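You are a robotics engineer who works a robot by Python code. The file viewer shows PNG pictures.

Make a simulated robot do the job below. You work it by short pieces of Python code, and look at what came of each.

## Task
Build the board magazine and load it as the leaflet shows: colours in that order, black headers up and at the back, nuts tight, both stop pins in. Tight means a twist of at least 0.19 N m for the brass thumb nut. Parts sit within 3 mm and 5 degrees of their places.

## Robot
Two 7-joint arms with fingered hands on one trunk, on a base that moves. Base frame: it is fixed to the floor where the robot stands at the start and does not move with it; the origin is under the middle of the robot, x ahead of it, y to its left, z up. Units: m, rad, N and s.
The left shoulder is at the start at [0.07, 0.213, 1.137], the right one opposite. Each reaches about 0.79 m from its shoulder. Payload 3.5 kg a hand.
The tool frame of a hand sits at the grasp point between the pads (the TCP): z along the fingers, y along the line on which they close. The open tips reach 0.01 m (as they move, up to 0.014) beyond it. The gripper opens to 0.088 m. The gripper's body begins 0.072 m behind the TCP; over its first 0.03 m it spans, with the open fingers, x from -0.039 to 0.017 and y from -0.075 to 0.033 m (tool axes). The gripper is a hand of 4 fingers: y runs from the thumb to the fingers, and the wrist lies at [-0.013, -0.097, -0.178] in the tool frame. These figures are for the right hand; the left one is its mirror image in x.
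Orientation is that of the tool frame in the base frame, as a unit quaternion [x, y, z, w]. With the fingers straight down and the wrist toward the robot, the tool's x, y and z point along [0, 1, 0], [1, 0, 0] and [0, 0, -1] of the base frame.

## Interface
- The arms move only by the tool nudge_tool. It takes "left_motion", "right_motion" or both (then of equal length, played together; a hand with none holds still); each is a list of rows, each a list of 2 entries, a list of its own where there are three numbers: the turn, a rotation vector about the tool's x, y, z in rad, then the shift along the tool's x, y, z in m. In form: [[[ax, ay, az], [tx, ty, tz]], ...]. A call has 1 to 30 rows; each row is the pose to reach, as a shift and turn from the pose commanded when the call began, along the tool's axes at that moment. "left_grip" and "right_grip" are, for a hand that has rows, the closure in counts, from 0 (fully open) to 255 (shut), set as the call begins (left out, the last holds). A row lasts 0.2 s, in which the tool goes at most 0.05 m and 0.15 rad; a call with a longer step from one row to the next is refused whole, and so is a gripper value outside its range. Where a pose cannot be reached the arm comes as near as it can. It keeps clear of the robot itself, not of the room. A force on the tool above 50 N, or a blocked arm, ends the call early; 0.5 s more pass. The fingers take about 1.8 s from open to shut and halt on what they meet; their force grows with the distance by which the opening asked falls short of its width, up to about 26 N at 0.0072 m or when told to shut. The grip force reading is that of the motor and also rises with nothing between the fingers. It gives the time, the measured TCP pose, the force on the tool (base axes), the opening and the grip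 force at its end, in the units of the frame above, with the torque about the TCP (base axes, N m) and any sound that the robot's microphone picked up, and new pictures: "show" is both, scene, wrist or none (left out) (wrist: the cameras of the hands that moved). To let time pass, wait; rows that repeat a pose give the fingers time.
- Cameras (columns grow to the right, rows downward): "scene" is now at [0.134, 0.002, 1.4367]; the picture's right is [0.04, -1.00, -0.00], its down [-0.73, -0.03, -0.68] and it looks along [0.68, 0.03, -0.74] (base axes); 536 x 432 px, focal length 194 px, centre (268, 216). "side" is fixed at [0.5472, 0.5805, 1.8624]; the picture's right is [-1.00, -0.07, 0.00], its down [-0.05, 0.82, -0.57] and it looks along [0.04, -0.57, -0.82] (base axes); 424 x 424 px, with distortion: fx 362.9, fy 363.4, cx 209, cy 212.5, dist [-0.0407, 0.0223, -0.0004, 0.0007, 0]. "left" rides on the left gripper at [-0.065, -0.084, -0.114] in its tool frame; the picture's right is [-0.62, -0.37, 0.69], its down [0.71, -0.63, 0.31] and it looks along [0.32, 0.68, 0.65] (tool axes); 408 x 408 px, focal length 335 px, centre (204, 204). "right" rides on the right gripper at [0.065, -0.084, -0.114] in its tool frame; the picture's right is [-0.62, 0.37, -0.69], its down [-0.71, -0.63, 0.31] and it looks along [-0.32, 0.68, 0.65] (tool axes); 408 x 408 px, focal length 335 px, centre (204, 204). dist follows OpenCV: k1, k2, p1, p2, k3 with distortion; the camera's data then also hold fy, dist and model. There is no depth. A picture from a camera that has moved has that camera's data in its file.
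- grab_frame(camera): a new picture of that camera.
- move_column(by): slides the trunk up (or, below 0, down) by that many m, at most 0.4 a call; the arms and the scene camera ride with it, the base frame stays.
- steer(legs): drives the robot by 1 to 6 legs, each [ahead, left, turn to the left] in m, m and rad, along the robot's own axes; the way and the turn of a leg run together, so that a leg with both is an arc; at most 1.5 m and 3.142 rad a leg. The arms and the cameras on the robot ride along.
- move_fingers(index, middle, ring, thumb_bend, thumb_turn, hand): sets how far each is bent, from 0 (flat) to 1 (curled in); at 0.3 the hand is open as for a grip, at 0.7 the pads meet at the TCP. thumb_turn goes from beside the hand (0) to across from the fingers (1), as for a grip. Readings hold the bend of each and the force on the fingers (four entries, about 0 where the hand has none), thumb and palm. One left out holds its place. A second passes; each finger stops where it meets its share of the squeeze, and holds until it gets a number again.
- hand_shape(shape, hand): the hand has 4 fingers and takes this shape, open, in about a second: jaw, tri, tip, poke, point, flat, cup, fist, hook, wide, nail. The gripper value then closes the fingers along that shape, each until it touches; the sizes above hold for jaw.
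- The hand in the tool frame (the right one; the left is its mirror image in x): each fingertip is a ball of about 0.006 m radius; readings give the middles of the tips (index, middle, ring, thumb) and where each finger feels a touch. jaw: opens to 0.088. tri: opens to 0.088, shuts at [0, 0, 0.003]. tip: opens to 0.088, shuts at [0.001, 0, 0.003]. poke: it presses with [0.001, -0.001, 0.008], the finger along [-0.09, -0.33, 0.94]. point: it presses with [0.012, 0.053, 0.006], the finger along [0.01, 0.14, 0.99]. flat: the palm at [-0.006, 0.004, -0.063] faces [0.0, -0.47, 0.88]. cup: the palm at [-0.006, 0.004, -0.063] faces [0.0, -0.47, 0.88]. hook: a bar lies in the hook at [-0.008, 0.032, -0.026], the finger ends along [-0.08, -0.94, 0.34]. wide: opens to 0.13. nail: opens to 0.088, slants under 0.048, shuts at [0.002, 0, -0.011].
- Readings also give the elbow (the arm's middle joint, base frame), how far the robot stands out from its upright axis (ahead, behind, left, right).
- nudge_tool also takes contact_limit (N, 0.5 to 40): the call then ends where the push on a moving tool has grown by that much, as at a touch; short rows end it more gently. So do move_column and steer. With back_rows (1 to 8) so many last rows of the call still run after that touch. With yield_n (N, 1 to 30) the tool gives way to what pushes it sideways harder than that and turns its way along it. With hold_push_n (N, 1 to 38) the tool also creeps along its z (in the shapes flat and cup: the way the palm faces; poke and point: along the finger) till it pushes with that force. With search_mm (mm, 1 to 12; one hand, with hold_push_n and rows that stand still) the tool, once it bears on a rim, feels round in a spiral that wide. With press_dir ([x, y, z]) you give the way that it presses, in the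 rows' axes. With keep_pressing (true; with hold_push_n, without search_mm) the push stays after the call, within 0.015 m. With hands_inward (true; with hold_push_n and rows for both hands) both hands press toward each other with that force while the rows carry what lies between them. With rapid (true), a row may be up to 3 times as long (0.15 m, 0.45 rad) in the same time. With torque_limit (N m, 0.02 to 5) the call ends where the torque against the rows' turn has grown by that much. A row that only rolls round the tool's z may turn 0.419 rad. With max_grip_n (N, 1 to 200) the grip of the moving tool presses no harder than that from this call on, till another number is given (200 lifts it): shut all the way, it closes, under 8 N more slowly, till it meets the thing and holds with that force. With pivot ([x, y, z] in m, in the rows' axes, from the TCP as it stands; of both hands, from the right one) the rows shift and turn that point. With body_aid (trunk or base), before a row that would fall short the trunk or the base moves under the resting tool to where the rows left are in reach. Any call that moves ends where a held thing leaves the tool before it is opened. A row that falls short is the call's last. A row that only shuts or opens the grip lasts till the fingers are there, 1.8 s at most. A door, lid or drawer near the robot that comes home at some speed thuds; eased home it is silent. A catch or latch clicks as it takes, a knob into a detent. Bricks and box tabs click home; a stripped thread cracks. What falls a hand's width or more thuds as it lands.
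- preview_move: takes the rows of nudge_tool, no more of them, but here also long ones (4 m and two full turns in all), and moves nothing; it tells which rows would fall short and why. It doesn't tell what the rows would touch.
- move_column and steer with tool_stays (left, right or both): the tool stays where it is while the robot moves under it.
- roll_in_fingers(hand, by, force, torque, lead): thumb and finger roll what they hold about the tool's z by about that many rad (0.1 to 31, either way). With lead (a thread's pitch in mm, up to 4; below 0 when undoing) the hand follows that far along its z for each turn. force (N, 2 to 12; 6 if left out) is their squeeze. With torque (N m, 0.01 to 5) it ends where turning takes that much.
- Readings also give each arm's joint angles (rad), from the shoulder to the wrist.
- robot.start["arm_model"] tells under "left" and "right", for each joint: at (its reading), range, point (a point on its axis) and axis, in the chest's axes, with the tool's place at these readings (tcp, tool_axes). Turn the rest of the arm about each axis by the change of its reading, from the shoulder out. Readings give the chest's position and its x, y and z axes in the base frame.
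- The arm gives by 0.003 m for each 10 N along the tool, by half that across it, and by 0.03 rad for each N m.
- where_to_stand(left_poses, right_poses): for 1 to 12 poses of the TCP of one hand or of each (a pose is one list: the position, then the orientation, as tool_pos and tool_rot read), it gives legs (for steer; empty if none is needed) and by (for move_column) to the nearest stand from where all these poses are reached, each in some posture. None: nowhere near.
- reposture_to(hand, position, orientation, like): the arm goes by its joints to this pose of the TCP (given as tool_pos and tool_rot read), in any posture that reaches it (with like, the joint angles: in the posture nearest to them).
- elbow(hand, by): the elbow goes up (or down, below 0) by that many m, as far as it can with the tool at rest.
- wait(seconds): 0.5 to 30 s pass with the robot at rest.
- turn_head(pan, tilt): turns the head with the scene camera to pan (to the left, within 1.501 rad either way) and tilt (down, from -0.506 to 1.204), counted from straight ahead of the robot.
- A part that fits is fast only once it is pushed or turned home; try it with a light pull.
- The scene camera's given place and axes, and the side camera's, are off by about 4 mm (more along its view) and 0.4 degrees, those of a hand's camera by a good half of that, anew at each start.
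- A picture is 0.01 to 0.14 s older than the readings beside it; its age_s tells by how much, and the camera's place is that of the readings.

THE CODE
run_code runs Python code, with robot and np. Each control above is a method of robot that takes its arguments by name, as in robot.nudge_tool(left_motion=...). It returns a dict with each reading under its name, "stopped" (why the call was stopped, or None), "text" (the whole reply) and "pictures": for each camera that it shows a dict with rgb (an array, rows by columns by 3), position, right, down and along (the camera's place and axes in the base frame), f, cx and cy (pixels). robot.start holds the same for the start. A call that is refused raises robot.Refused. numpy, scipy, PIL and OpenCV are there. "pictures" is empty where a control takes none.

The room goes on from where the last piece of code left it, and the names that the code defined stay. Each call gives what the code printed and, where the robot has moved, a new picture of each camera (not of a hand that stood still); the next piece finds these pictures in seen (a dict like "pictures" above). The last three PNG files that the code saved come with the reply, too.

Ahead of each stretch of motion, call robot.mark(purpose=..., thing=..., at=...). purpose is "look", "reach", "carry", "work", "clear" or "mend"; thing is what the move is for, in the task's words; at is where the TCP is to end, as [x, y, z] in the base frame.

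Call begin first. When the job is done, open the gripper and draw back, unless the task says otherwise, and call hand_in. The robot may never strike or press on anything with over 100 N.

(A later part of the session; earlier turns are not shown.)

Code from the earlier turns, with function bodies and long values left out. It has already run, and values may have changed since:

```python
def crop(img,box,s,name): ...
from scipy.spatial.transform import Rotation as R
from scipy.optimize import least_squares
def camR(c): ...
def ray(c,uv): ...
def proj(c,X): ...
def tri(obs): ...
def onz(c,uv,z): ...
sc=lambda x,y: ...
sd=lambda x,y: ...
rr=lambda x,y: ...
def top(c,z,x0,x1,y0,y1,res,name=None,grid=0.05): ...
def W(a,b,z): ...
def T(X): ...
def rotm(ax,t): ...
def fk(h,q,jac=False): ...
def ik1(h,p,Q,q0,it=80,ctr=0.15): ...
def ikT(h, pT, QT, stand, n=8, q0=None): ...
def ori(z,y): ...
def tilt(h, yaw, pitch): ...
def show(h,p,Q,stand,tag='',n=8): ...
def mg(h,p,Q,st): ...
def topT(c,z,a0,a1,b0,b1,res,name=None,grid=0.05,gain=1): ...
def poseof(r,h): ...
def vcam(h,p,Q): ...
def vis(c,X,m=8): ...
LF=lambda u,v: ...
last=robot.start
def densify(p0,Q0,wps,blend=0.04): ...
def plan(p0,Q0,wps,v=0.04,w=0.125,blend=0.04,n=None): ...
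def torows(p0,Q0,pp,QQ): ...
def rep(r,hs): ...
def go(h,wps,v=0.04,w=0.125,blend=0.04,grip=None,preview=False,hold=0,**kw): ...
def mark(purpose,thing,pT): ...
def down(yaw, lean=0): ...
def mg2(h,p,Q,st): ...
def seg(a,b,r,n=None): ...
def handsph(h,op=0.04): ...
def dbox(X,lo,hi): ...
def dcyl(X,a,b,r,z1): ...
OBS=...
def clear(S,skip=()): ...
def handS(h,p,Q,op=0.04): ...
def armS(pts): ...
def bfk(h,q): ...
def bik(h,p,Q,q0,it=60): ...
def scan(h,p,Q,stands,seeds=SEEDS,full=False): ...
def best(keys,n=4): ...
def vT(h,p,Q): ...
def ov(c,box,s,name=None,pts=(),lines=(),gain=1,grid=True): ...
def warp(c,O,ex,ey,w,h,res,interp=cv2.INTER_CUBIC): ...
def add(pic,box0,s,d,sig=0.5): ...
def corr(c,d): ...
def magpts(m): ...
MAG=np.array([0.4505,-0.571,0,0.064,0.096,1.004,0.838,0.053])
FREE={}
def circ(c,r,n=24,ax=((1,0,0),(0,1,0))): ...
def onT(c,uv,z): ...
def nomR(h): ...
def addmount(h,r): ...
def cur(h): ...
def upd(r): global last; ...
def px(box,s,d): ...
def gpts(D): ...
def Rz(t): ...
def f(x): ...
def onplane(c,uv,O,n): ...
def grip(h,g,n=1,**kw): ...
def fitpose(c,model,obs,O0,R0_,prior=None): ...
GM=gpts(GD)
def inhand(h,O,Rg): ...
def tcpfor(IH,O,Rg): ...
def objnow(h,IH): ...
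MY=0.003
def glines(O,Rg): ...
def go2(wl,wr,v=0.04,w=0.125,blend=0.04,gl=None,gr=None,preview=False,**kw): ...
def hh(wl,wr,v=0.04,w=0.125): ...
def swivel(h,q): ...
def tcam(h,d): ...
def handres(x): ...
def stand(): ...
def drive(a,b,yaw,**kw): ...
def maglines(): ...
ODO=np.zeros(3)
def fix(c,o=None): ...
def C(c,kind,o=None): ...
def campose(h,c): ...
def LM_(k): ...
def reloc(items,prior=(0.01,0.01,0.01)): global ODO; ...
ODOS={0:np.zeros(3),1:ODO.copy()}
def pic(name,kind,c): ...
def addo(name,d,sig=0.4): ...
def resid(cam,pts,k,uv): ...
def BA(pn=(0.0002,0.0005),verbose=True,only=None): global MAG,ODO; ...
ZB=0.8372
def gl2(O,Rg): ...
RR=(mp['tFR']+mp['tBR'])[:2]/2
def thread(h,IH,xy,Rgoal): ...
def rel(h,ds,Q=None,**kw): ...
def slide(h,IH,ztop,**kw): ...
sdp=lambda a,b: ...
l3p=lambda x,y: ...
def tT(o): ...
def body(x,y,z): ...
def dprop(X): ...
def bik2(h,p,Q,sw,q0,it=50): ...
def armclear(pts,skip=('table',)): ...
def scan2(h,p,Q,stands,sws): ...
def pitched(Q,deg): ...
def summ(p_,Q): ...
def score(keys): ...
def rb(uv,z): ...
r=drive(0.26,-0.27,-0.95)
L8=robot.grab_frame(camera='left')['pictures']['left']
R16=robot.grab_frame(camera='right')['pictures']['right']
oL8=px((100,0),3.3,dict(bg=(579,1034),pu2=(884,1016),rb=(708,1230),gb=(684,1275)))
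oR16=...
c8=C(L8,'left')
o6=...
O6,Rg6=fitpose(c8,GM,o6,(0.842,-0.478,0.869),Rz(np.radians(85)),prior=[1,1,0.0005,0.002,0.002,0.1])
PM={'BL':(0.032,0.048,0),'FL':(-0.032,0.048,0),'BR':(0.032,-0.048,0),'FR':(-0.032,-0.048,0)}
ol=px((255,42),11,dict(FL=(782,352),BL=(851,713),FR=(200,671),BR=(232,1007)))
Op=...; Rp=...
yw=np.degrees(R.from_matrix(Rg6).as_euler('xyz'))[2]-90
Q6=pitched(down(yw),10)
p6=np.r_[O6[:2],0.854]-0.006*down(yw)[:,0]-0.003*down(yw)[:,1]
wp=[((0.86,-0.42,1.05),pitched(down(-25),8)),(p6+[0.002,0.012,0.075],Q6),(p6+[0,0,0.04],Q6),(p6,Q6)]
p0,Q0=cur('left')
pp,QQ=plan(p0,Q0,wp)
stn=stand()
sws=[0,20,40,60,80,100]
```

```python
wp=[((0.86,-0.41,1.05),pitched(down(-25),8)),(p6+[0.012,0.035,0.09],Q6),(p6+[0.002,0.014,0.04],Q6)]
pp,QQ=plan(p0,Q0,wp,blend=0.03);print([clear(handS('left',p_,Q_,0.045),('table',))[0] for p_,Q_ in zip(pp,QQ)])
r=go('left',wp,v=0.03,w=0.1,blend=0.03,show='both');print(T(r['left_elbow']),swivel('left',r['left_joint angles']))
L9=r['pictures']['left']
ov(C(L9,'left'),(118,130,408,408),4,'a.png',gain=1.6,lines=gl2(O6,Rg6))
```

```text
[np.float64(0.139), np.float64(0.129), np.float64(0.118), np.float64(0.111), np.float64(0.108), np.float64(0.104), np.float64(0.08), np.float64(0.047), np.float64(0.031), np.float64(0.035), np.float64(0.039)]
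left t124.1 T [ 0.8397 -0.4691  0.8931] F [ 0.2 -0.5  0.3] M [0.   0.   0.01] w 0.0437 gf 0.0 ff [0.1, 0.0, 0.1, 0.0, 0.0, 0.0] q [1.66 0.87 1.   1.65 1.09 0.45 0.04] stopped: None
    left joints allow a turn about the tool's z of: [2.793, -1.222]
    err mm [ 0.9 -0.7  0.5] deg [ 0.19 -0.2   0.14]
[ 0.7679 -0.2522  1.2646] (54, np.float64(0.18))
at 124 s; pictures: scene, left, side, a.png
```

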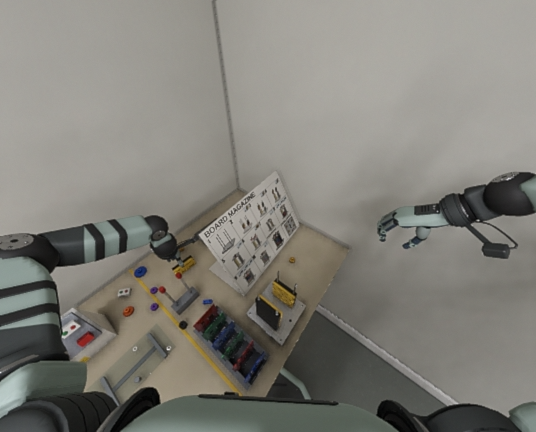

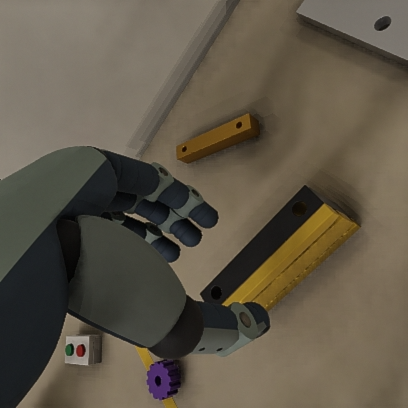

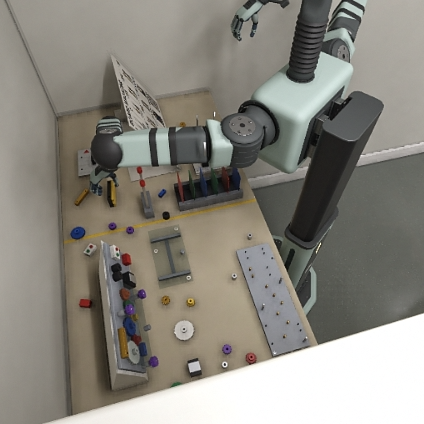

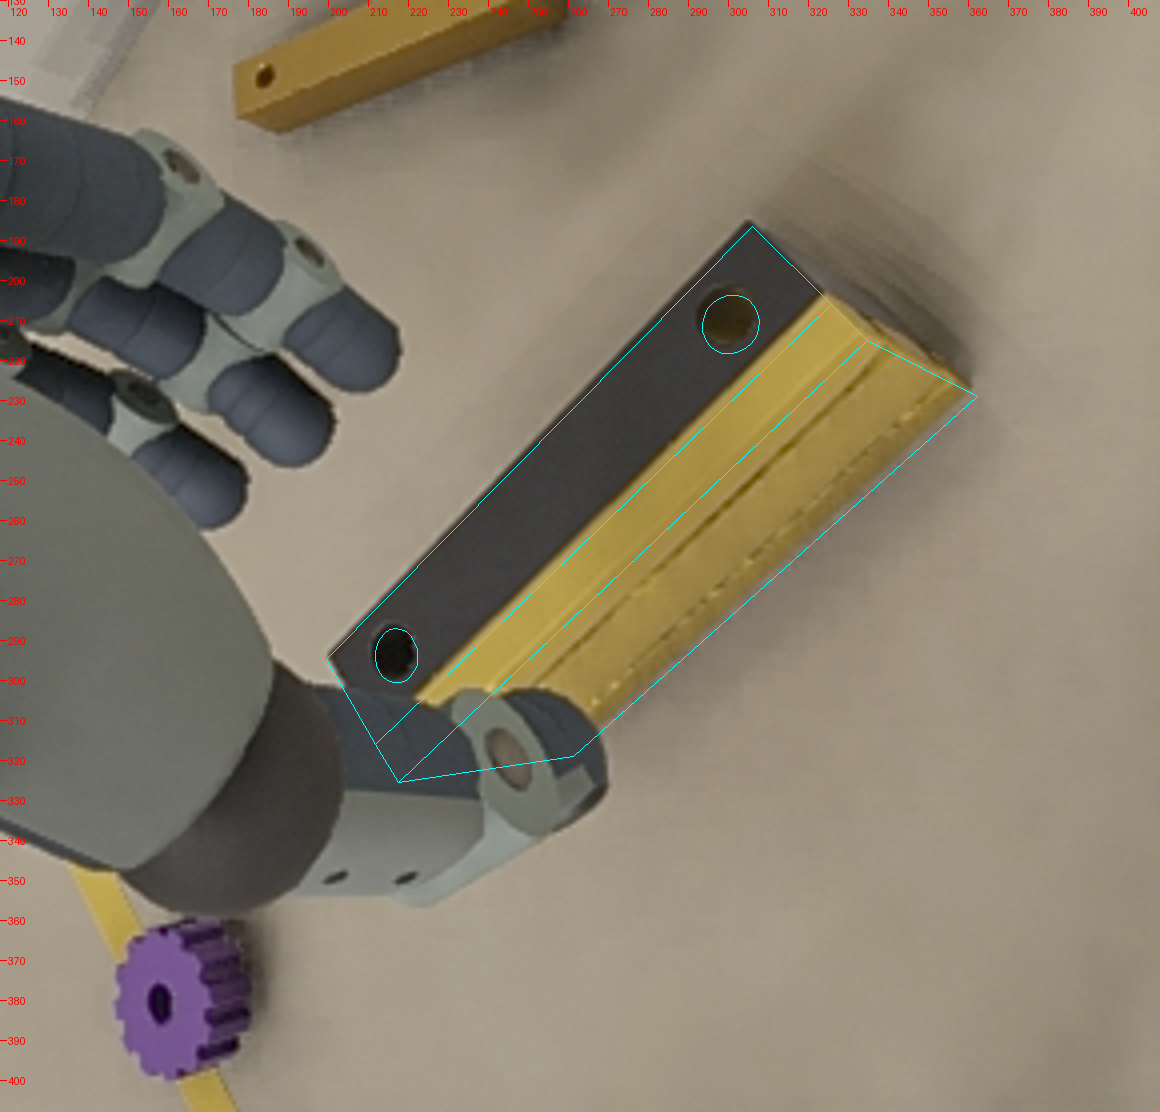

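```python
Q6=pitched(down(yw),6);p6=np.r_[O6[:2],0.852]-0.006*down(yw)[:,0]-0.0025*down(yw)[:,1]
print(clear(handS('left',p6,Q6,0.045),('table',)))
r=go('left',[(p6+[0,0.003,0.015],None),(p6,Q6)],v=0.015,blend=0.01,show='wrist')
r=grip('left',255,n=1,show='wrist')
p,Q=cur('left')
wp=[(p+[0.003,0.012,0.04],pitched(down(yw),9)),(p+[0.012,0.04,0.10],pitched(down(yw-5),9)),((0.84,-0.39,1.06),down(-45)),((0.70,-0.38,1.075),down(-88)),((0.52,-0.46,1.07),down(-94)),((0.444,-0.62,1.055),down(-94))]
pp,QQ=plan(p,Q,wp,blend=0.03)
def heldS(p_,Q_): return np.array([np.r_[p_+Q_@[x,0.002,z],0.012] for x in (-0.03,0,0.02,0.042) for z in (0,0.022)])
print([(clear(handS('left',p_,Q_,0.02),('table',))[0],clear(heldS(p_,Q_),('table',))[0]) for p_,Q_ in zip(pp,QQ)])
go('left',wp,blend=0.03,preview=True)
```

```text
(np.float64(0.025), 'pin2')
left t125.5 T [ 0.837  -0.4826  0.8511] F [ 0.3 -0.9 -0.7] M [0.   0.01 0.02] w 0.0437 gf 0.1 ff [0.0, 0.0, 0.0, 0.1, 0.1, 0.1] q [1.52 0.79 1.02 1.55 1.   0.57 0.05] stopped: None
    left joints allow a turn about the tool's z of: [2.618, -1.047]
    err mm [ 0.7  0.4 -0.1] deg [-0.04  0.1   0.03]
left t127.6 T [ 0.8367 -0.4828  0.8515] F [-0.2 -0.5 -0.3] M [ 0.    0.06 -0.02] w 0.014 gf 25.8 ff [13.8, 6.0, 2.7, 0.0, 22.8, 0.0] q [1.52 0.79 1.02 1.55 1.   0.57 0.05] stopped: None
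    left_mean force: [-0.16, 0.13, 0.21] | left_touch: [[-0.0048, 0.0099, 0.0031], [0.0091, 0.0078, 0.0036], [0.0223, 0.0057, 0.0003], [-0.0012, -0.0111, 0.0022]] | right_mean force: [0.1, 0.01, -0.06] | left joints allow a turn about the tool's z of: [2.618, -1.047]
    tips [[-0.0035, 0.0128, 0.0027], [0.0098, 0.0123, 0.0027], [0.0235, 0.0108, 0.0003], [-0.0017, -0.014, 0.0023]]
[(np.float64(0.034), np.float64(0.092)), (np.float64(0.036), np.float64(0.103)), (np.float64(0.029), np.float64(0.107)), (np.float64(0.045), np.float64(0.103)), (np.float64(0.071), np.float64(0.095)), (np.float64(0.093), np.float64(0.088)), (np.float64(0.097), np.float64(0.084)), (np.float64(0.097), np.float64(0.079)), (np.float64(0.089), np.float64(0.067)), (np.float64(0.075), np.float64(0.051)), (np.float64(0.064), np.float64(0.04)), (np.float64(0.059), np.float64(0.036)), (np.float64(0.059), np.float64(0.036)), (np.float64(0.063), np.float64(0.038)), (np.float64(0.07), np.float64(0.044)), (np.float64(0.088), np.float64(0.058)), (np.float64(0.11), np.float64(0.085)), (np.float64(0.092), np.float64(0.077)), (np.float64(0.066), np.float64(0.054)), (np.float64(0.052), np.float64(0.031)), (np.float64(0.048), np.float64(0.025)), (np.float64(0.044), np.float64(0.021)), (np.float64(0.042), np.float64(0.019)), (np.float64(0.04), np.float64(0.017))]
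24 rows; left hand would fall short: row 15, 16, 17, 18, 19, 20, 21, 22, 23, 24 (row 15: joint 4 at its end (1 is at the shoulder); short by 0.035 m and 0.035 rad; another posture of the arm reaches the last pose; with body_aid the robot looks for a place from which the rows are in reach)
left fingertips at the last pose, as now bent (base frame): [[0.617, -0.456, 1.051], [0.63, -0.451, 1.051], [0.642, -0.446, 1.054], [0.612, -0.429, 1.052]]
at 128 s; pictures: scene, left, side
```

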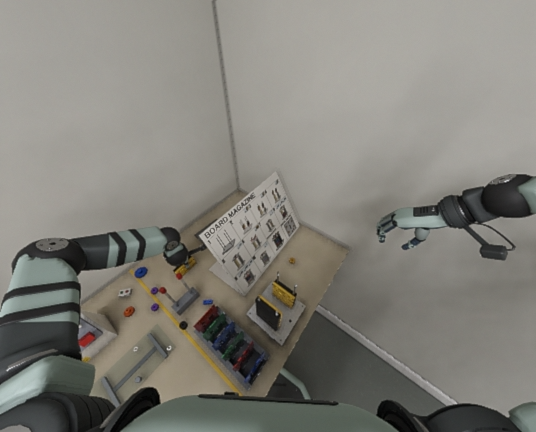

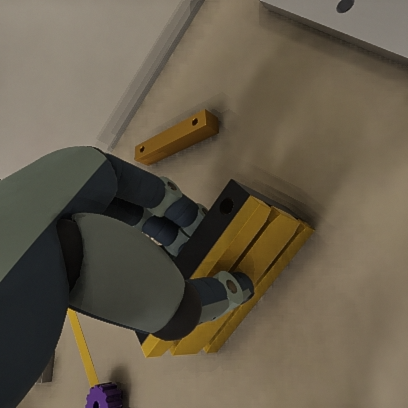

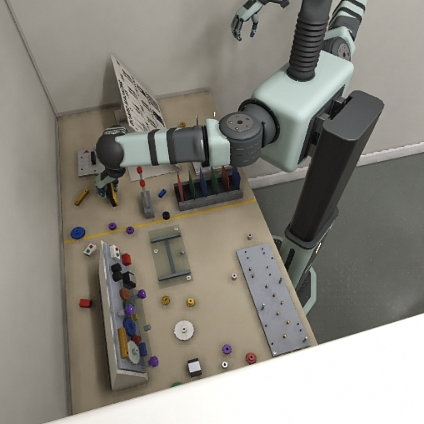

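```python
Qe=pitched(down(-94),4)
wp=[(p+[0.003,0.012,0.04],pitched(down(yw),9)),(p+[0.012,0.04,0.10],pitched(down(yw-5),9)),((0.85,-0.44,1.11),down(-40)),((0.73,-0.55,1.17),down(-75)),((0.55,-0.62,1.12),Qe),((0.446,-0.62,1.055),Qe)]
pp,QQ=plan(p,Q,wp,blend=0.03)
print([(round(clear(handS('left',p_,Q_,0.02),('table',))[0]*1000),round(1000*clear(heldS(p_,Q_),('table',))[0])) for p_,Q_ in zip(pp,QQ)])
go('left',wp,blend=0.03,preview=True)
```

```text
[(33, 92), (37, 102), (29, 107), (39, 108), (63, 105), (93, 103), (121, 111), (130, 106), (116, 80), (91, 54), (74, 37), (68, 38), (68, 45), (63, 40), (66, 36), (85, 55), (80, 57), (68, 45), (50, 27), (66, 43), (49, 26), (40, 17)]
22 rows; every row is in reach
left fingertips at the last pose, as now bent (base frame): [[0.619, -0.455, 1.05], [0.632, -0.451, 1.05], [0.644, -0.445, 1.053], [0.614, -0.429, 1.053]]
at 128 s; pictures: scene, side
```

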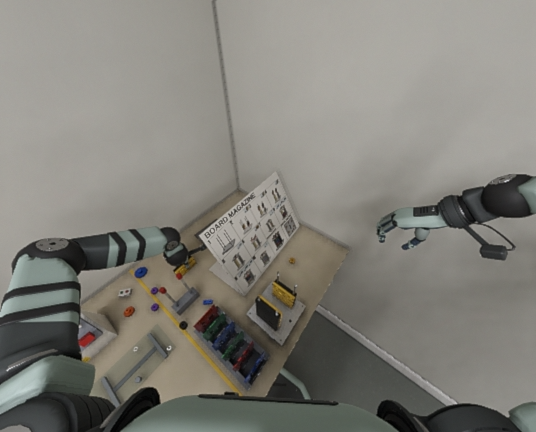

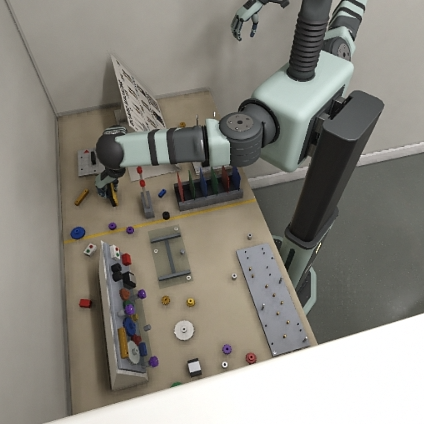

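```python
mark('carry','guide block',(0.446,-0.62,0.965))
r=go('left',wp,v=0.035,w=0.11,blend=0.03,show='both');print(T(r['left_elbow']),swivel('left',r['left_joint angles']))
L10=r['pictures']['left']
ov(C(L10,'left'),(118,130,408,408),4.6,'a.png',gain=1.6,lines=maglines(),pts=[FREE[k] for k in ('HB','HF','sBL','sBR','sFL','sFR','g13')])
```

```text
left t133.0 T [ 0.4445 -0.6184  1.0532] F [-0.3 -0.1 -0.7] M [0.03 0.01 0.02] w 0.0133 gf 26.0 ff [13.3, 7.4, 4.0, 0.0, 24.8, 0.0] q [ 1.97  0.2   1.34  2.12  1.05  0.29 -0.34] stopped: None
    left_touch: [[-0.0032, 0.0101, 0.0034], [0.0085, 0.0095, 0.0024], [0.0228, 0.0072, 0.0007], [0.0003, -0.0111, 0.0019]] | left joints allow a turn about the tool's z of: [2.443, -1.047]
    err mm [ 0.2  0.2 -0.3] deg [0.01 0.07 0.07]
[ 0.6612 -0.4098  1.37  ] (58, np.float64(0.23))
at 133 s; pictures: scene, left, side, a.png
```

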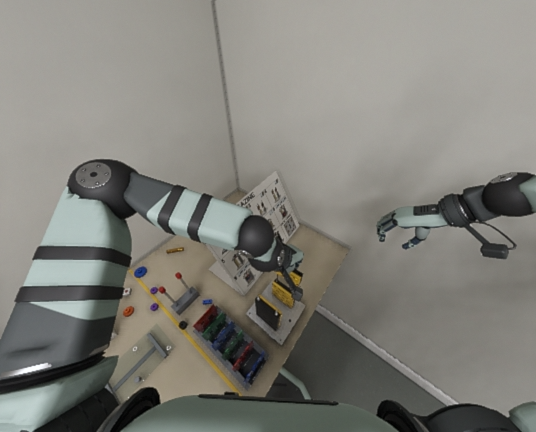

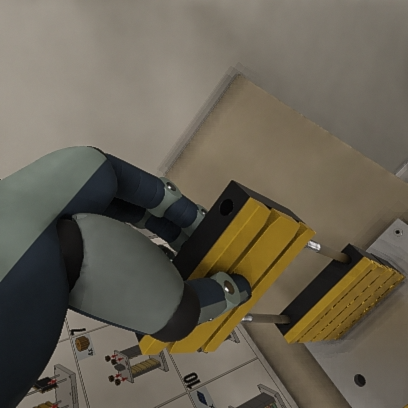

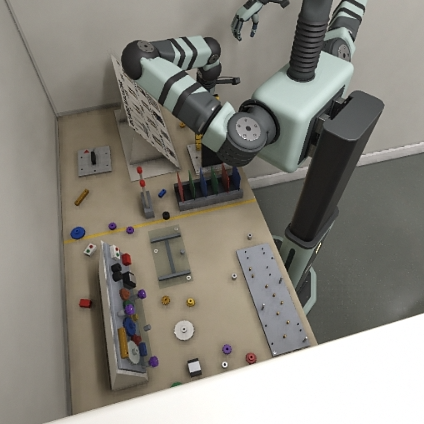

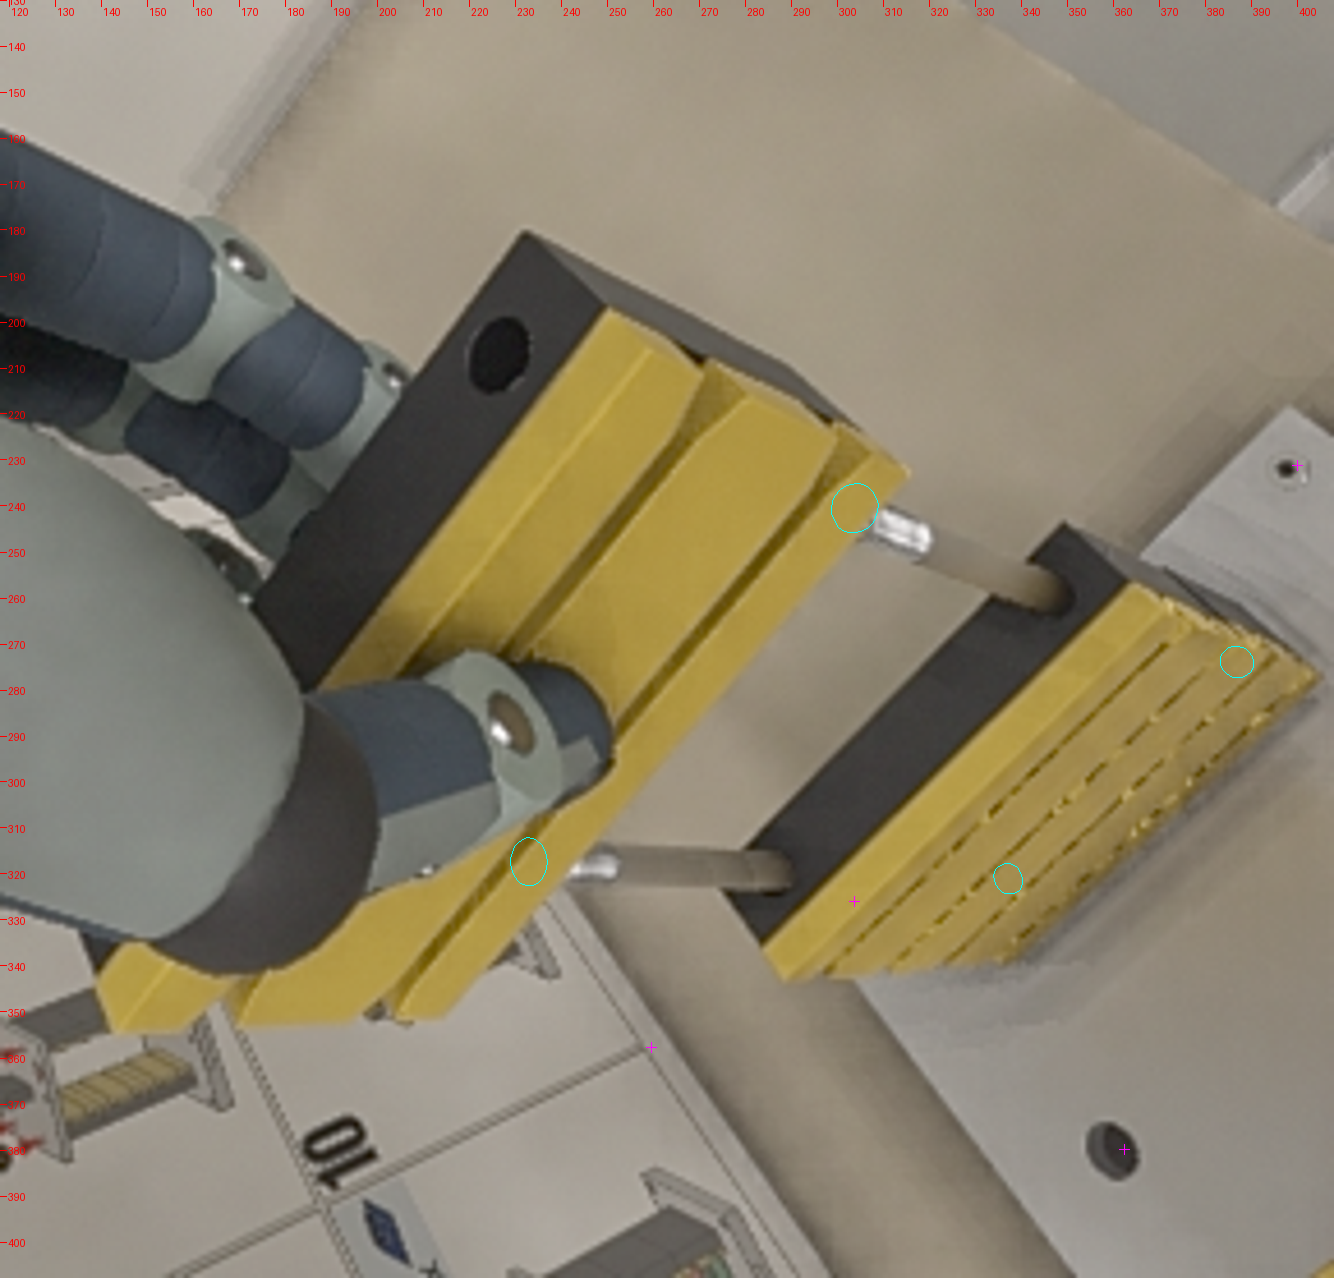

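```python
def reloc(items,prior=(0.005,0.005,0.004)):
    global ODO
    pts=dict(FREE);pts.update(magpts(MAG))
    def f(o): return np.r_[np.concatenate([resid(C(c,kind,o),pts,k,uv) for c,kind,d in items for k,uv in d.items()]),(o-ODO)/np.array(prior)*0.5]
    s=least_squares(f,ODO,x_scale=0.001,loss='soft_l1');ODO=s.x
    print('ODO',np.round(ODO*1000,1),[(k,np.round(resid(C(c,kind),pts,k,uv),1).tolist()) for c,kind,d in items for k,uv in d.items()])
oL10=px((118,130),4.6,dict(HB=(1112,1151),sFR=(1286,468),g13=(643,1047),aFR=(935,545),aBR=(625,866)))
reloc([(L10,'left',oL10)])
p,Q=cur('left')
oL=px((118,130),4.6,dict(hm=(499,354),otm=(525,229),jtm=(610,307),ytm=(650,349),obm=(790,360),ybm=(912,472),ybp=(443,1016),ytp=(116,1033)))
O,Rg=fitpose(C(L10,'left'),GM,oL,p+Q@[0.006,0.003,-0.017],np.eye(3));IHL=inhand('left',O,Rg);print(O,np.degrees(R.from_matrix(Rg).as_euler('xyz')),IHL[0])
r,O,Rg=thread('left',IHL,RR,Rz(MY))
if not r['stopped']: r,O,Rg=slide('left',IHL,ZB+0.144-0.001)
ov(C(r['pictures']['left'],'left'),(118,130,408,408),4,'a.png',gain=1.6,lines=gl2(O,Rg)+maglines())
```

```text
ODO [ 0.5  0.5 -1.1] [('HB', [0.3, -0.6]), ('sFR', [0.0, -0.1]), ('g13', [0.2, -0.0]), ('aFR', [0.7, 0.0]), ('aBR', [-0.1, 0.0])]
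   res [-0.1  0.1 -0.3 -0.9  0.   0.5  0.3  0.1 -0.3  0.3  0.1  0.1  0.2  0.   0.1 -0.2] sd [0.1 0.2 0.3 3.4 2.5 2.7]
[ 0.4506 -0.6213  1.072 ] [1.3725 0.2909 2.2742] [ 0.0061  0.0011 -0.0174]
left t135.3 T [ 0.4455 -0.6199  1.0177] F [-0.5  0.4 -0.8] M [0.01 0.03 0.  ] w 0.0129 gf 26.3 ff [13.2, 7.4, 4.1, 0.0, 24.8, 0.0] q [ 1.89  0.19  1.27  2.11  0.98  0.41 -0.43] stopped: None
    left_touch: [[-0.0037, 0.0105, 0.0027], [0.01, 0.0093, 0.0031], [0.0237, 0.0073, 0.001], [0.0012, -0.0105, 0.0018]] | left joints allow a turn about the tool's z of: [2.443, -1.047]
    err mm [-1.2  0.3  0.6] deg [ 0.24 -0.11  0.18]
[ 0.4513 -0.6221  1.0369] [ 0.2414 -0.1079  0.3556]
left t138.0 T [ 0.4452 -0.6199  0.964 ] F [-0.4 -2.3  2.5] M [-0.04 -0.03  0.01] w 0.0129 gf 26.0 ff [13.8, 7.8, 4.1, 0.0, 23.1, 0.0] q [ 1.75  0.18  1.18  2.06  0.88  0.55 -0.53] stopped: None
    left_touch: [[-0.0043, 0.0103, 0.0032], [0.0098, 0.0089, 0.0028], [0.0243, 0.0074, 0.0008], [0.0026, -0.011, 0.0021]] | left joints allow a turn about the tool's z of: [2.443, -1.047]
[ 0.451  -0.6221  0.9808] [ 0.0726 -0.1168  0.0297]
at 138 s; pictures: scene, left, side, a.png
```

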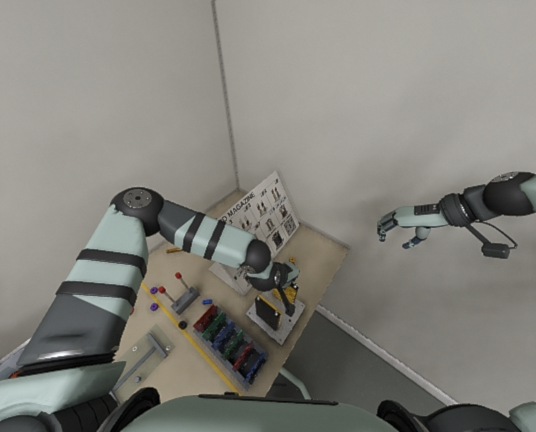

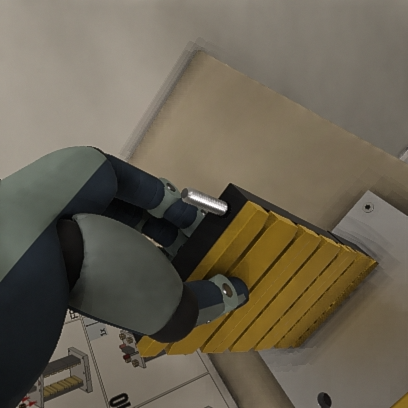

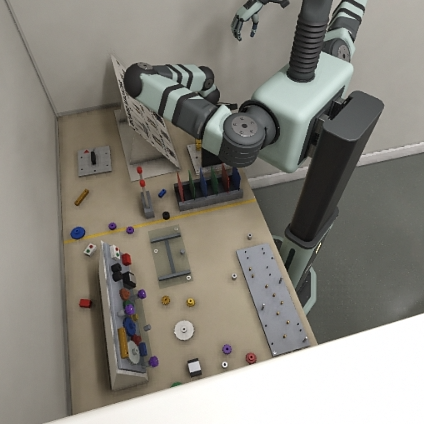

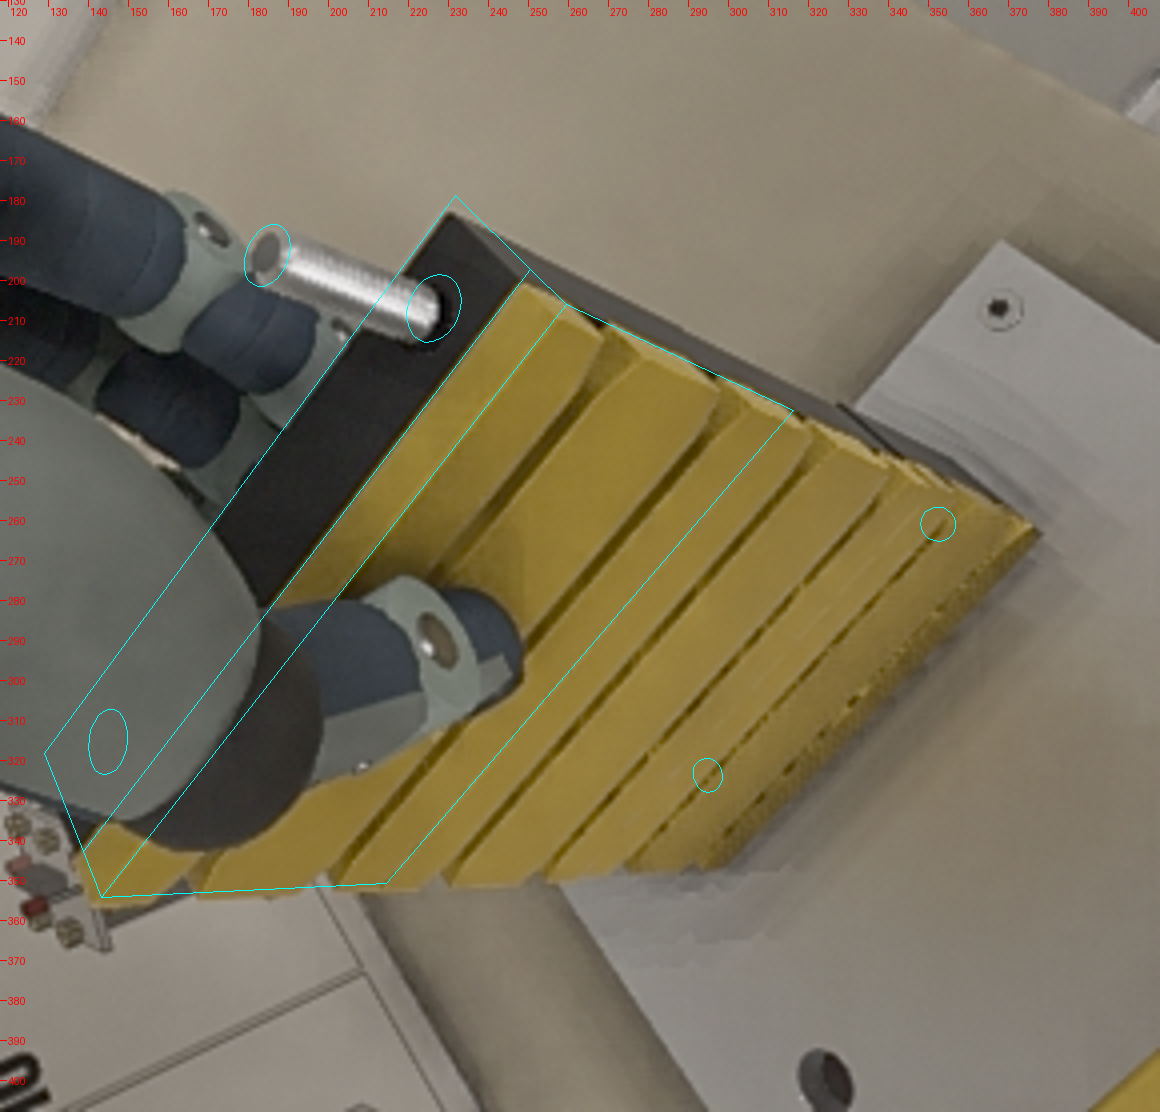

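```python
p,Q=cur('left')
mark('clear','guide block',p+[0,0,0.07])
r=grip('left',150)
r=rel('left',[[0,0,z] for z in (0.015,0.04,0.062,0.07)],Q,show='wrist')
for hgt in (0.018,0.02,0.022,0.024):
    print(hgt,[np.round(Rp.T@(onT(c8,(255+x/11,42+y/11),Op[2]+hgt)-Op),4)[:2].tolist() for x,y in ((467,685),(387,722),(428,427),(357,470))])
stn=stand();sws=[30,45,60,75]
for ln in (-15,-25,-35,-45):
  for pt in (0,8,14):
    Q_=pitched(down(-2.4,ln),pt);p_=np.array([0.8886,-0.672,0.843])
    m,cl,q=scan2('left',p_,Q_,[stn],sws);m2,cl2,q2=scan2('left',(0.446,-0.574,1.035),Rz(np.radians(-87.6))@Q_,[stn],sws)
    print(ln,pt,'hand',clear(handS('left',p_,Q_,0.035),('table',)),np.round(m[0],2),np.round(cl[0]*1000),'put',np.round(m2[0],2))
```

```text
left t139.5 T [ 0.4456 -0.6187  0.9608] F [-0.8  0.7  0.7] M [-0.01  0.    0.  ] w 0.0367 gf 0.0 ff [0.1, 0.1, 0.0, 0.0, 0.0, 0.1] q [ 1.75  0.18  1.18  2.06  0.88  0.55 -0.54] stopped: None
    left_mean force: [0.59, -1.13, 1.46] | right_mean force: [-0.14, 0.08, -0.22] | left joints allow a turn about the tool's z of: [2.443, -1.047]
    tips [[-0.0051, 0.0254, 0.0031], [0.0097, 0.0246, 0.003], [0.0233, 0.0246, -0.0001], [0.0001, -0.0251, 0.0027]]
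left t140.6 T [ 0.4451 -0.6189  1.0313] F [ 0.1 -0.6  1. ] M [ 0.02 -0.02  0.03] w 0.0368 gf 0.1 ff [0.0, 0.0, 0.0, 0.0, 0.0, 0.1] q [ 1.91  0.21  1.3   2.13  1.    0.37 -0.42] stopped: None
    left joints allow a turn about the tool's z of: [2.443, -1.047]
0.018 [[0.0124, 0.0035], [0.0116, -0.0091], [-0.0357, 0.0029], [-0.0352, -0.009]]
0.02 [[0.0142, 0.0044], [0.0134, -0.0082], [-0.0336, 0.0038], [-0.0332, -0.008]]
0.022 [[0.016, 0.0053], [0.0152, -0.0072], [-0.0316, 0.0047], [-0.0312, -0.007]]
0.024 [[0.0178, 0.0062], [0.017, -0.0062], [-0.0296, 0.0056], [-0.0291, -0.006]]
-15 0 hand (np.float64(0.058), 'leaf') [0.08 0.11 0.14 0.19] [-22. -17. -12.  -8.] put [0.17 0.18 0.18 0.19]
-15 8 hand (np.float64(0.075), 'leaf') [-1. -1. -1. -1.] [-7. -4. -1.  2.] put [0.27 0.27 0.28 0.3 ]
-15 14 hand (np.float64(0.086), 'back') [-1. -1. -1. -1.] [  3.  -5.  -8. -10.] put [0.35 0.35 0.37 0.36]
-25 0 hand (np.float64(0.055), 'prop') [0.46 0.45 0.45 0.46] [-16.  -6.   4.  14.] put [0.2  0.2  0.21 0.21]
-25 8 hand (np.float64(0.083), 'prop') [0.37 0.34 0.31 0.31] [ 4. 11. 19. 27.] put [0.29 0.29 0.3  0.31]
-25 14 hand (np.float64(0.086), 'back') [0.2  0.04 0.03 0.06] [15. 26. 33. 38.] put [0.37 0.37 0.38 0.4 ]
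-35 0 hand (np.float64(0.051), 'prop') [0.6  0.59 0.59 0.59] [10. 21. 32. 33.] put [0.25 0.24 0.24 0.25]
-35 8 hand (np.float64(0.079), 'prop') [0.53 0.52 0.51 0.5 ] [29. 37. 45. 46.] put [0.34 0.34 0.34 0.35]
-35 14 hand (np.float64(0.086), 'back') [0.44 0.42 0.39 0.37] [42. 47. 52. 55.] put [0.41 0.41 0.42 0.43]
-45 0 hand (np.float64(0.046), 'prop') [0.63 0.63 0.63 0.63] [30. 24. 16.  8.] put [0.31 0.3  0.3  0.3 ]
-45 8 hand (np.float64(0.073), 'prop') [0.56 0.56 0.56 0.56] [39. 35. 31. 26.] put [0.4  0.39 0.39 0.4 ]
-45 14 hand (np.float64(0.086), 'back') [0.46 0.47 0.47 0.46] [46. 43. 41. 37.] put [0.48 0.47 0.47 0.48]
at 141 s; pictures: scene, left, side
```

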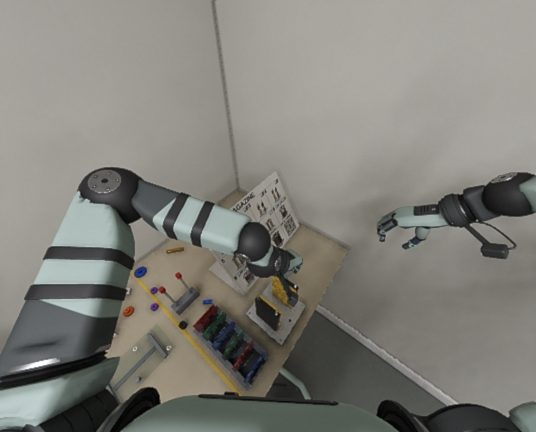

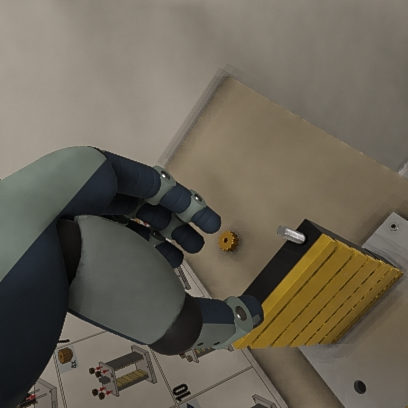

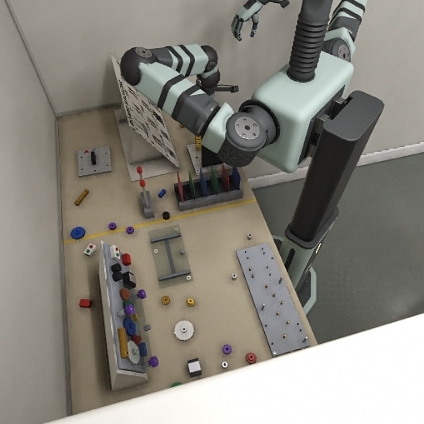

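```python
QP=pitched(down(-2.4,-33),5);pP=np.array([0.8887,-0.674,0.8445])
p,Q=cur('left')
wp=[((0.52,-0.62,1.11),down(-90)),((0.73,-0.56,1.16),down(-55,-15)),((0.87,-0.56,1.06),pitched(down(-15,-30),5)),(pP+[0,0.035,0.06],QP)]
def check(h,wp,sws=(30,45,60,75,90),held=None,op=0.04,skip=('table',),**kw):
    p,Q=cur(h);pp,QQ=plan(p,Q,wp,**kw);stn=stand()
    for p_,Q_ in list(zip(pp,QQ))[::2]+[(pp[-1],QQ[-1])]:
        m,cl,q=scan2(h,p_,Q_,[stn],list(sws));c_=clear(handS(h,p_,Q_,op),skip)
        print(np.round(p_,3),round(c_[0]*1000),c_[1],np.round(m[0],2),np.round(cl[0]*1000),'' if held is None else clear(held(p_,Q_),skip))
    go(h,wp,preview=True,**kw)
check('left',wp+[(pP,QP)])
```

```text
[ 0.458 -0.62   1.044] 30 mag [ 0.38  0.39  0.41  0.2  -1.  ] [150. 150. 150. 150. 145.] 
[ 0.508 -0.619  1.095] 59 prop [ 0.35  0.36  0.38  0.18 -1.  ] [198. 198. 198. 198. 177.] 
[ 0.576 -0.604  1.123] 72 prop [ 0.33  0.34  0.36  0.23 -1.  ] [218. 218. 218. 218. 219.] 
[ 0.648 -0.583  1.14 ] 59 leaf [0.26 0.37 0.38 0.3  0.03] [208. 208. 208. 208. 208.] 
[ 0.719 -0.564  1.153] 57 leaf [0.2  0.3  0.47 0.36 0.1 ] [214. 214. 214. 214. 206.] 
[ 0.771 -0.56   1.13 ] 43 leaf [0.28 0.35 0.53 0.44 0.19] [193. 193. 193. 193. 193.] 
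[ 0.818 -0.56   1.097] 60 leaf [0.41 0.47 0.64 0.52 0.29] [168. 168. 168. 168. 168.] 
[ 0.863 -0.565  1.056] 97 leaf [0.59 0.66 0.78 0.61 0.42] [135. 135. 135. 135. 135.] 
[ 0.879 -0.596  0.989] 68 leaf [0.89 0.94 0.91 0.76 0.63] [84. 84. 84. 84. 84.] 
[ 0.887 -0.631  0.921] 55 leaf [0.91 1.01 1.   0.92 0.71] [50. 52. 53. 53. 53.] 
[ 0.889 -0.665  0.859] 74 prop [0.66 0.65 0.64 0.64 0.63] [26. 34. 42. 49. 48.] 
[ 0.889 -0.674  0.844] 70 prop [0.54 0.53 0.52 0.51 0.51] [15. 24. 33. 41. 36.] 
22 rows; every row is in reach
left fingertips at the last pose, as now bent (base frame): [[1.082, -0.351, 0.842], [1.079, -0.339, 0.834], [1.076, -0.326, 0.829], [1.034, -0.358, 0.844]]
at 141 s; pictures: scene, side
```

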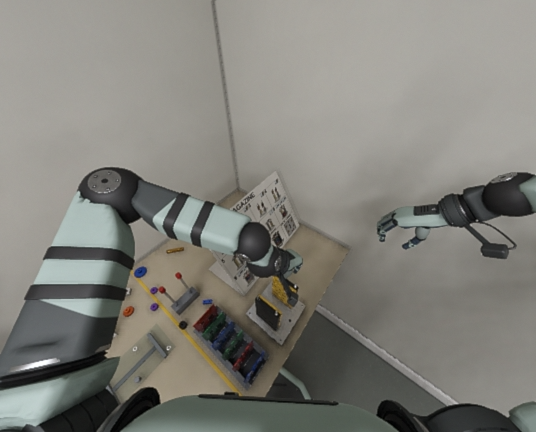

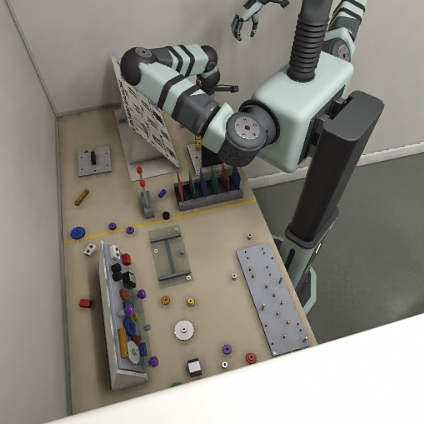

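```python
mark('reach','lid',pP)
r=upd(robot.hand_shape(shape='tri',hand='left'));print(r['left_fingertips'],r['left_bend'],r['left_gripper_width'])
r=go('left',wp,grip=140,show='both');print(T(r['left_elbow']),swivel('left',r['left_joint angles']),r['left_fingertips'],r['left_bend'])
L11=r['pictures']['left']
def plines(O,Rg):
    g=lambda *a:O+Rg@np.array(a,float)
    L_=[[g(x,y,0) for x,y in ((-0.0725,0.0625),(0.063,0.0625),(0.063,-0.0625),(-0.0725,-0.0625),(-0.0725,0.0625))],[g(x,y,0.024) for x,y in ((-0.0295,0.006),(0.0175,0.006),(0.0175,-0.006),(-0.0295,-0.006),(-0.0295,0.006))]]
    return L_+[O+circ(PM[k],0.0036)@Rg.T for k in ('BL','FL','BR','FR','PF','PB')]
ov(C(L11,'left'),(100,60,408,408),3.6,'a.png',gain=1.6,lines=plines(Op,Rp))
```

```text
[[-0.0074, 0.0481, 0.0031], [0.0075, 0.0501, 0.0037], [0.0205, -0.0054, -0.0435], [0.0, -0.0489, 0.003]] [0.31, 0.3, 0.93, 0.34, 0.97] 0.0823
left t146.0 T [ 0.888  -0.6371  0.9013] F [ 0.5 -0.2 -0.5] M [-0.   -0.03 -0.02] w 0.0395 gf 0.1 ff [0.1, 0.0, 0.0, 0.0, 0.1, 0.0] q [ 1.43  0.74  1.16  1.26  0.44  0.45 -0.07] stopped: None
    left joints allow a turn about the tool's z of: [1.571, -0.873]
    err mm [-0.6  0.9 -1.6] deg [-0.2   0.36  0.06]
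[ 0.7562 -0.2881  1.2206] (63, np.float64(0.15)) [[-0.007, 0.0258, 0.0023], [0.0064, 0.0265, 0.0037], [0.0202, -0.006, -0.0457], [-0.0001, -0.0254, 0.0021]] [0.52, 0.52, 0.95, 0.51, 1.0]
at 146 s; pictures: scene, left, side, a.png
```

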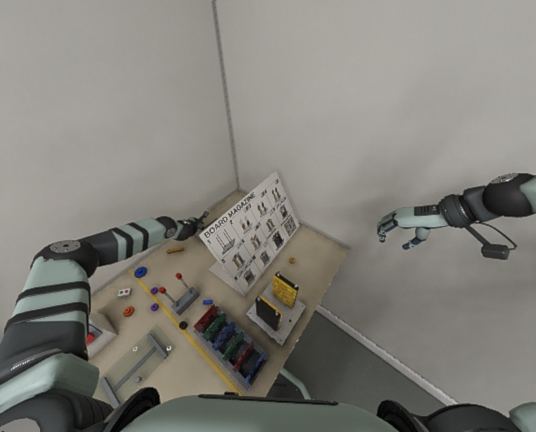

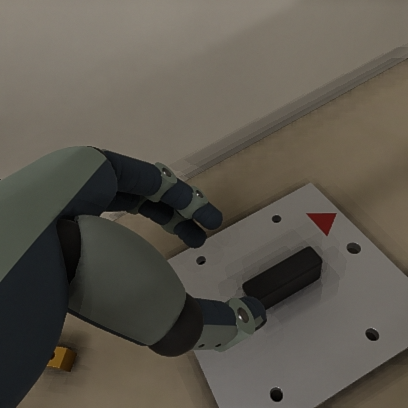

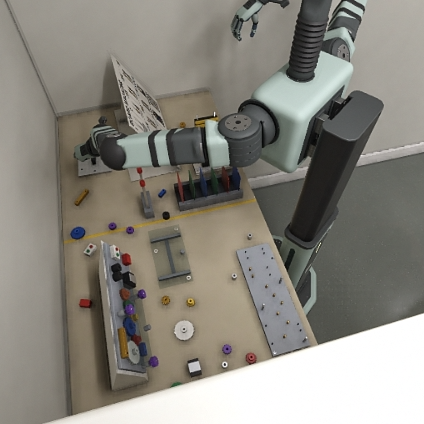

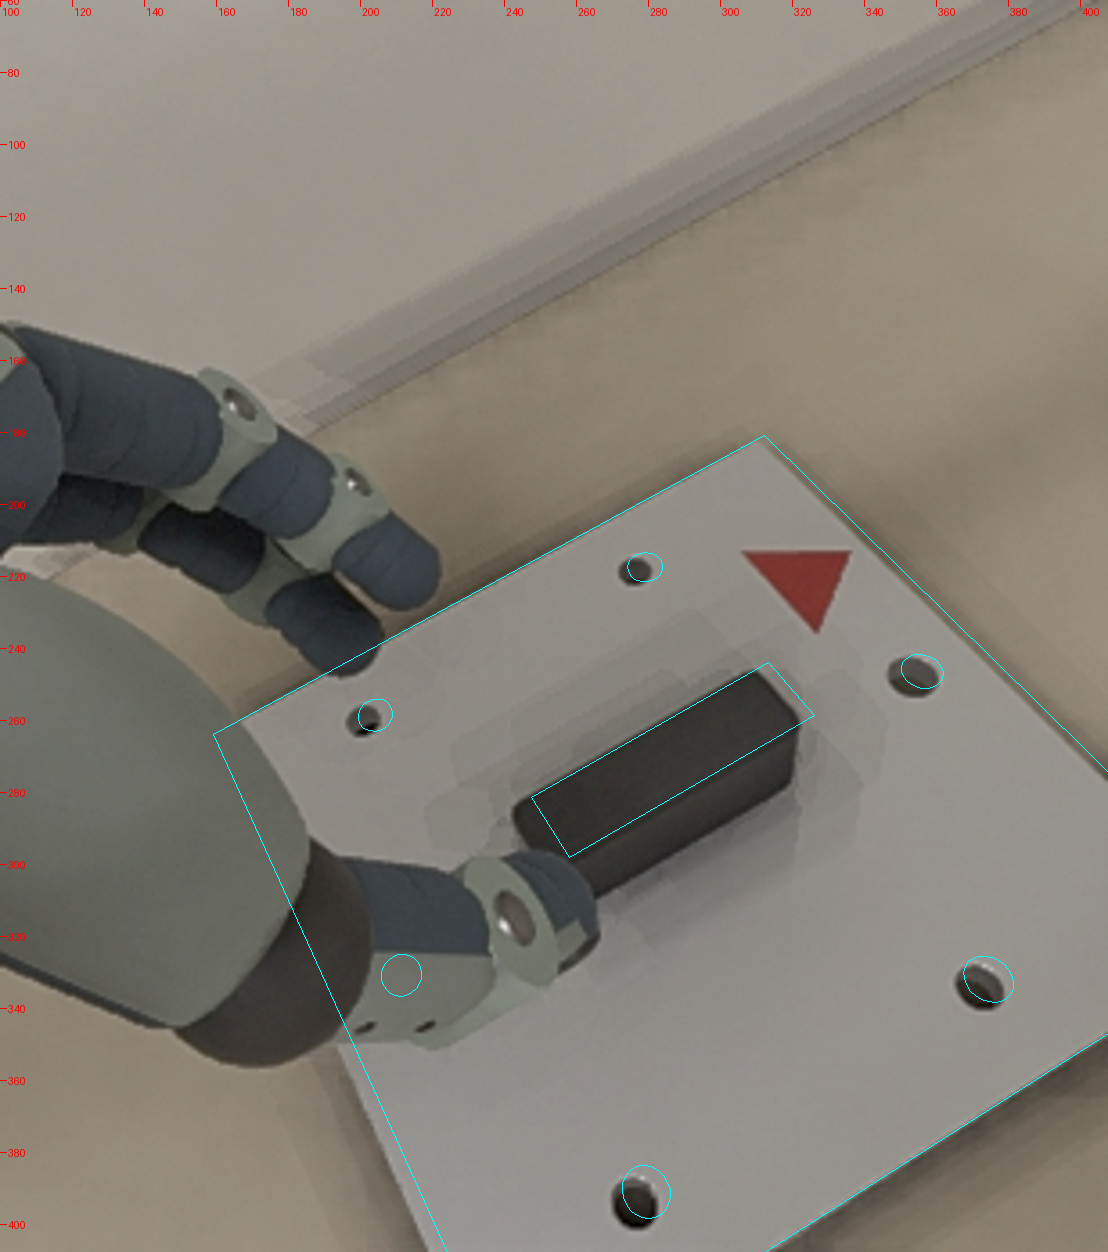

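```python
import inspect
print(PM)
print(Op,Rp,pP,QP)
print(stand(), cur('left'))
```

```text
{'BL': (0.032, 0.048, 0), 'FL': (-0.032, 0.048, 0), 'BR': (0.032, -0.048, 0), 'FR': (-0.032, -0.048, 0), 'PF': array([-0.0606, -0.    , -0.    ]), 'PB': array([0.0505, 0.0003, 0.    ]), 'cFL': array([-0.073 ,  0.0623,  0.    ]), 'cBL': array([0.063 , 0.0629, 0.    ]), 'cBR': array([ 0.0629, -0.0621, -0.    ]), 'cFR': array([-0.072 , -0.0623, -0.    ]), 'hb1': array([0.0174, 0.0056, 0.    ]), 'hb2': array([ 0.0179, -0.0055,  0.    ]), 'hb3': array([-0.0294,  0.0057, -0.    ]), 'tri': array([-0.0693, -0.0276, -0.    ])}
[ 0.8889 -0.6692  0.8283] [[ 0.042  -0.9991 -0.0001]
 [ 0.9991  0.042   0.0001]
 [-0.     -0.0001  1.    ]] [ 0.8887 -0.674   0.8445] [[ 0.0351  0.9933 -0.1098]
 [ 0.8379 -0.0891 -0.5384]
 [-0.5446 -0.0731 -0.8355]]
[ 0.2625 -0.2713 -0.9481  1.2605] (array([ 0.8881, -0.6381,  0.9029]), array([[ 0.0309,  0.9929, -0.1145],
       [ 0.836 , -0.0884, -0.5415],
       [-0.5478, -0.079 , -0.8329]]))
at 146 s; pictures: none, as the robot has not moved
```

```python
c=C(L11,'left')
obs=px((100,60),3.6,{'FR':(636,571),'BR':(364,720),'PF':(913,677),'FL':(980,985),'BL':(636,1200),'cFR':(760,441)})
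O2,R2=fitpose(c,PM,obs,Op,Rp,prior=(0.005,0.005,0.0015,0.003,0.003,0.05))
print(O2,np.degrees(R.from_matrix(R2).as_euler('xyz')))
ov(c,(0,0,408,408),2.6,'a.png',lines=plines(O2,R2))
ov(C(robot.grab_frame(camera='scene')['pictures']['scene'],'scene'),(0,0,536,432),2,'b.png',lines=plines(O2,R2))
ov(C(robot.grab_frame(camera='side')['pictures']['side'],'side'),(0,0,424,424),2.4,'c.png',lines=plines(O2,R2))
print(OBS)
```

```text
res [ 0.4 -0.   0.6 -0.1  0.4 -0.3 -0.1  0.3 -0.2  0.  -1.  -0.  -0.   0.2  0.2  0.1  0.  -0. ] sd [0.1 0.2 0.4 2.8 2.8 1.8]
[ 0.8888 -0.6671  0.8289] [ 0.0025 -0.0309 87.5726]
{'leaf': <function <lambda> at 0x7f4fbb1a5120>, 'prop': <function dprop at 0x7f4fbb1a6fc0>, 'pin1': <function <lambda> at 0x7f4fbb1a4400>, 'pin2': <function <lambda> at 0x7f4fbb1a6f20>, 'sample': <function <lambda> at 0x7f4fbb1a53a0>, 'mag': <function <lambda> at 0x7f4fbb1a62a0>, 'rack': <function <lambda> at 0x7f4fbb05f740>, 'table': <function <lambda> at 0x7f4fbb1a7920>, 'back': <function <lambda> at 0x7f4fbb1a5620>, 'cab': <function <lambda> at 0x7f4fbb1a56c0>, 'rwall': <function <lambda> at 0x7f4fbb1a5760>}
at 146 s; pictures: a.png, b.png, c.png
```

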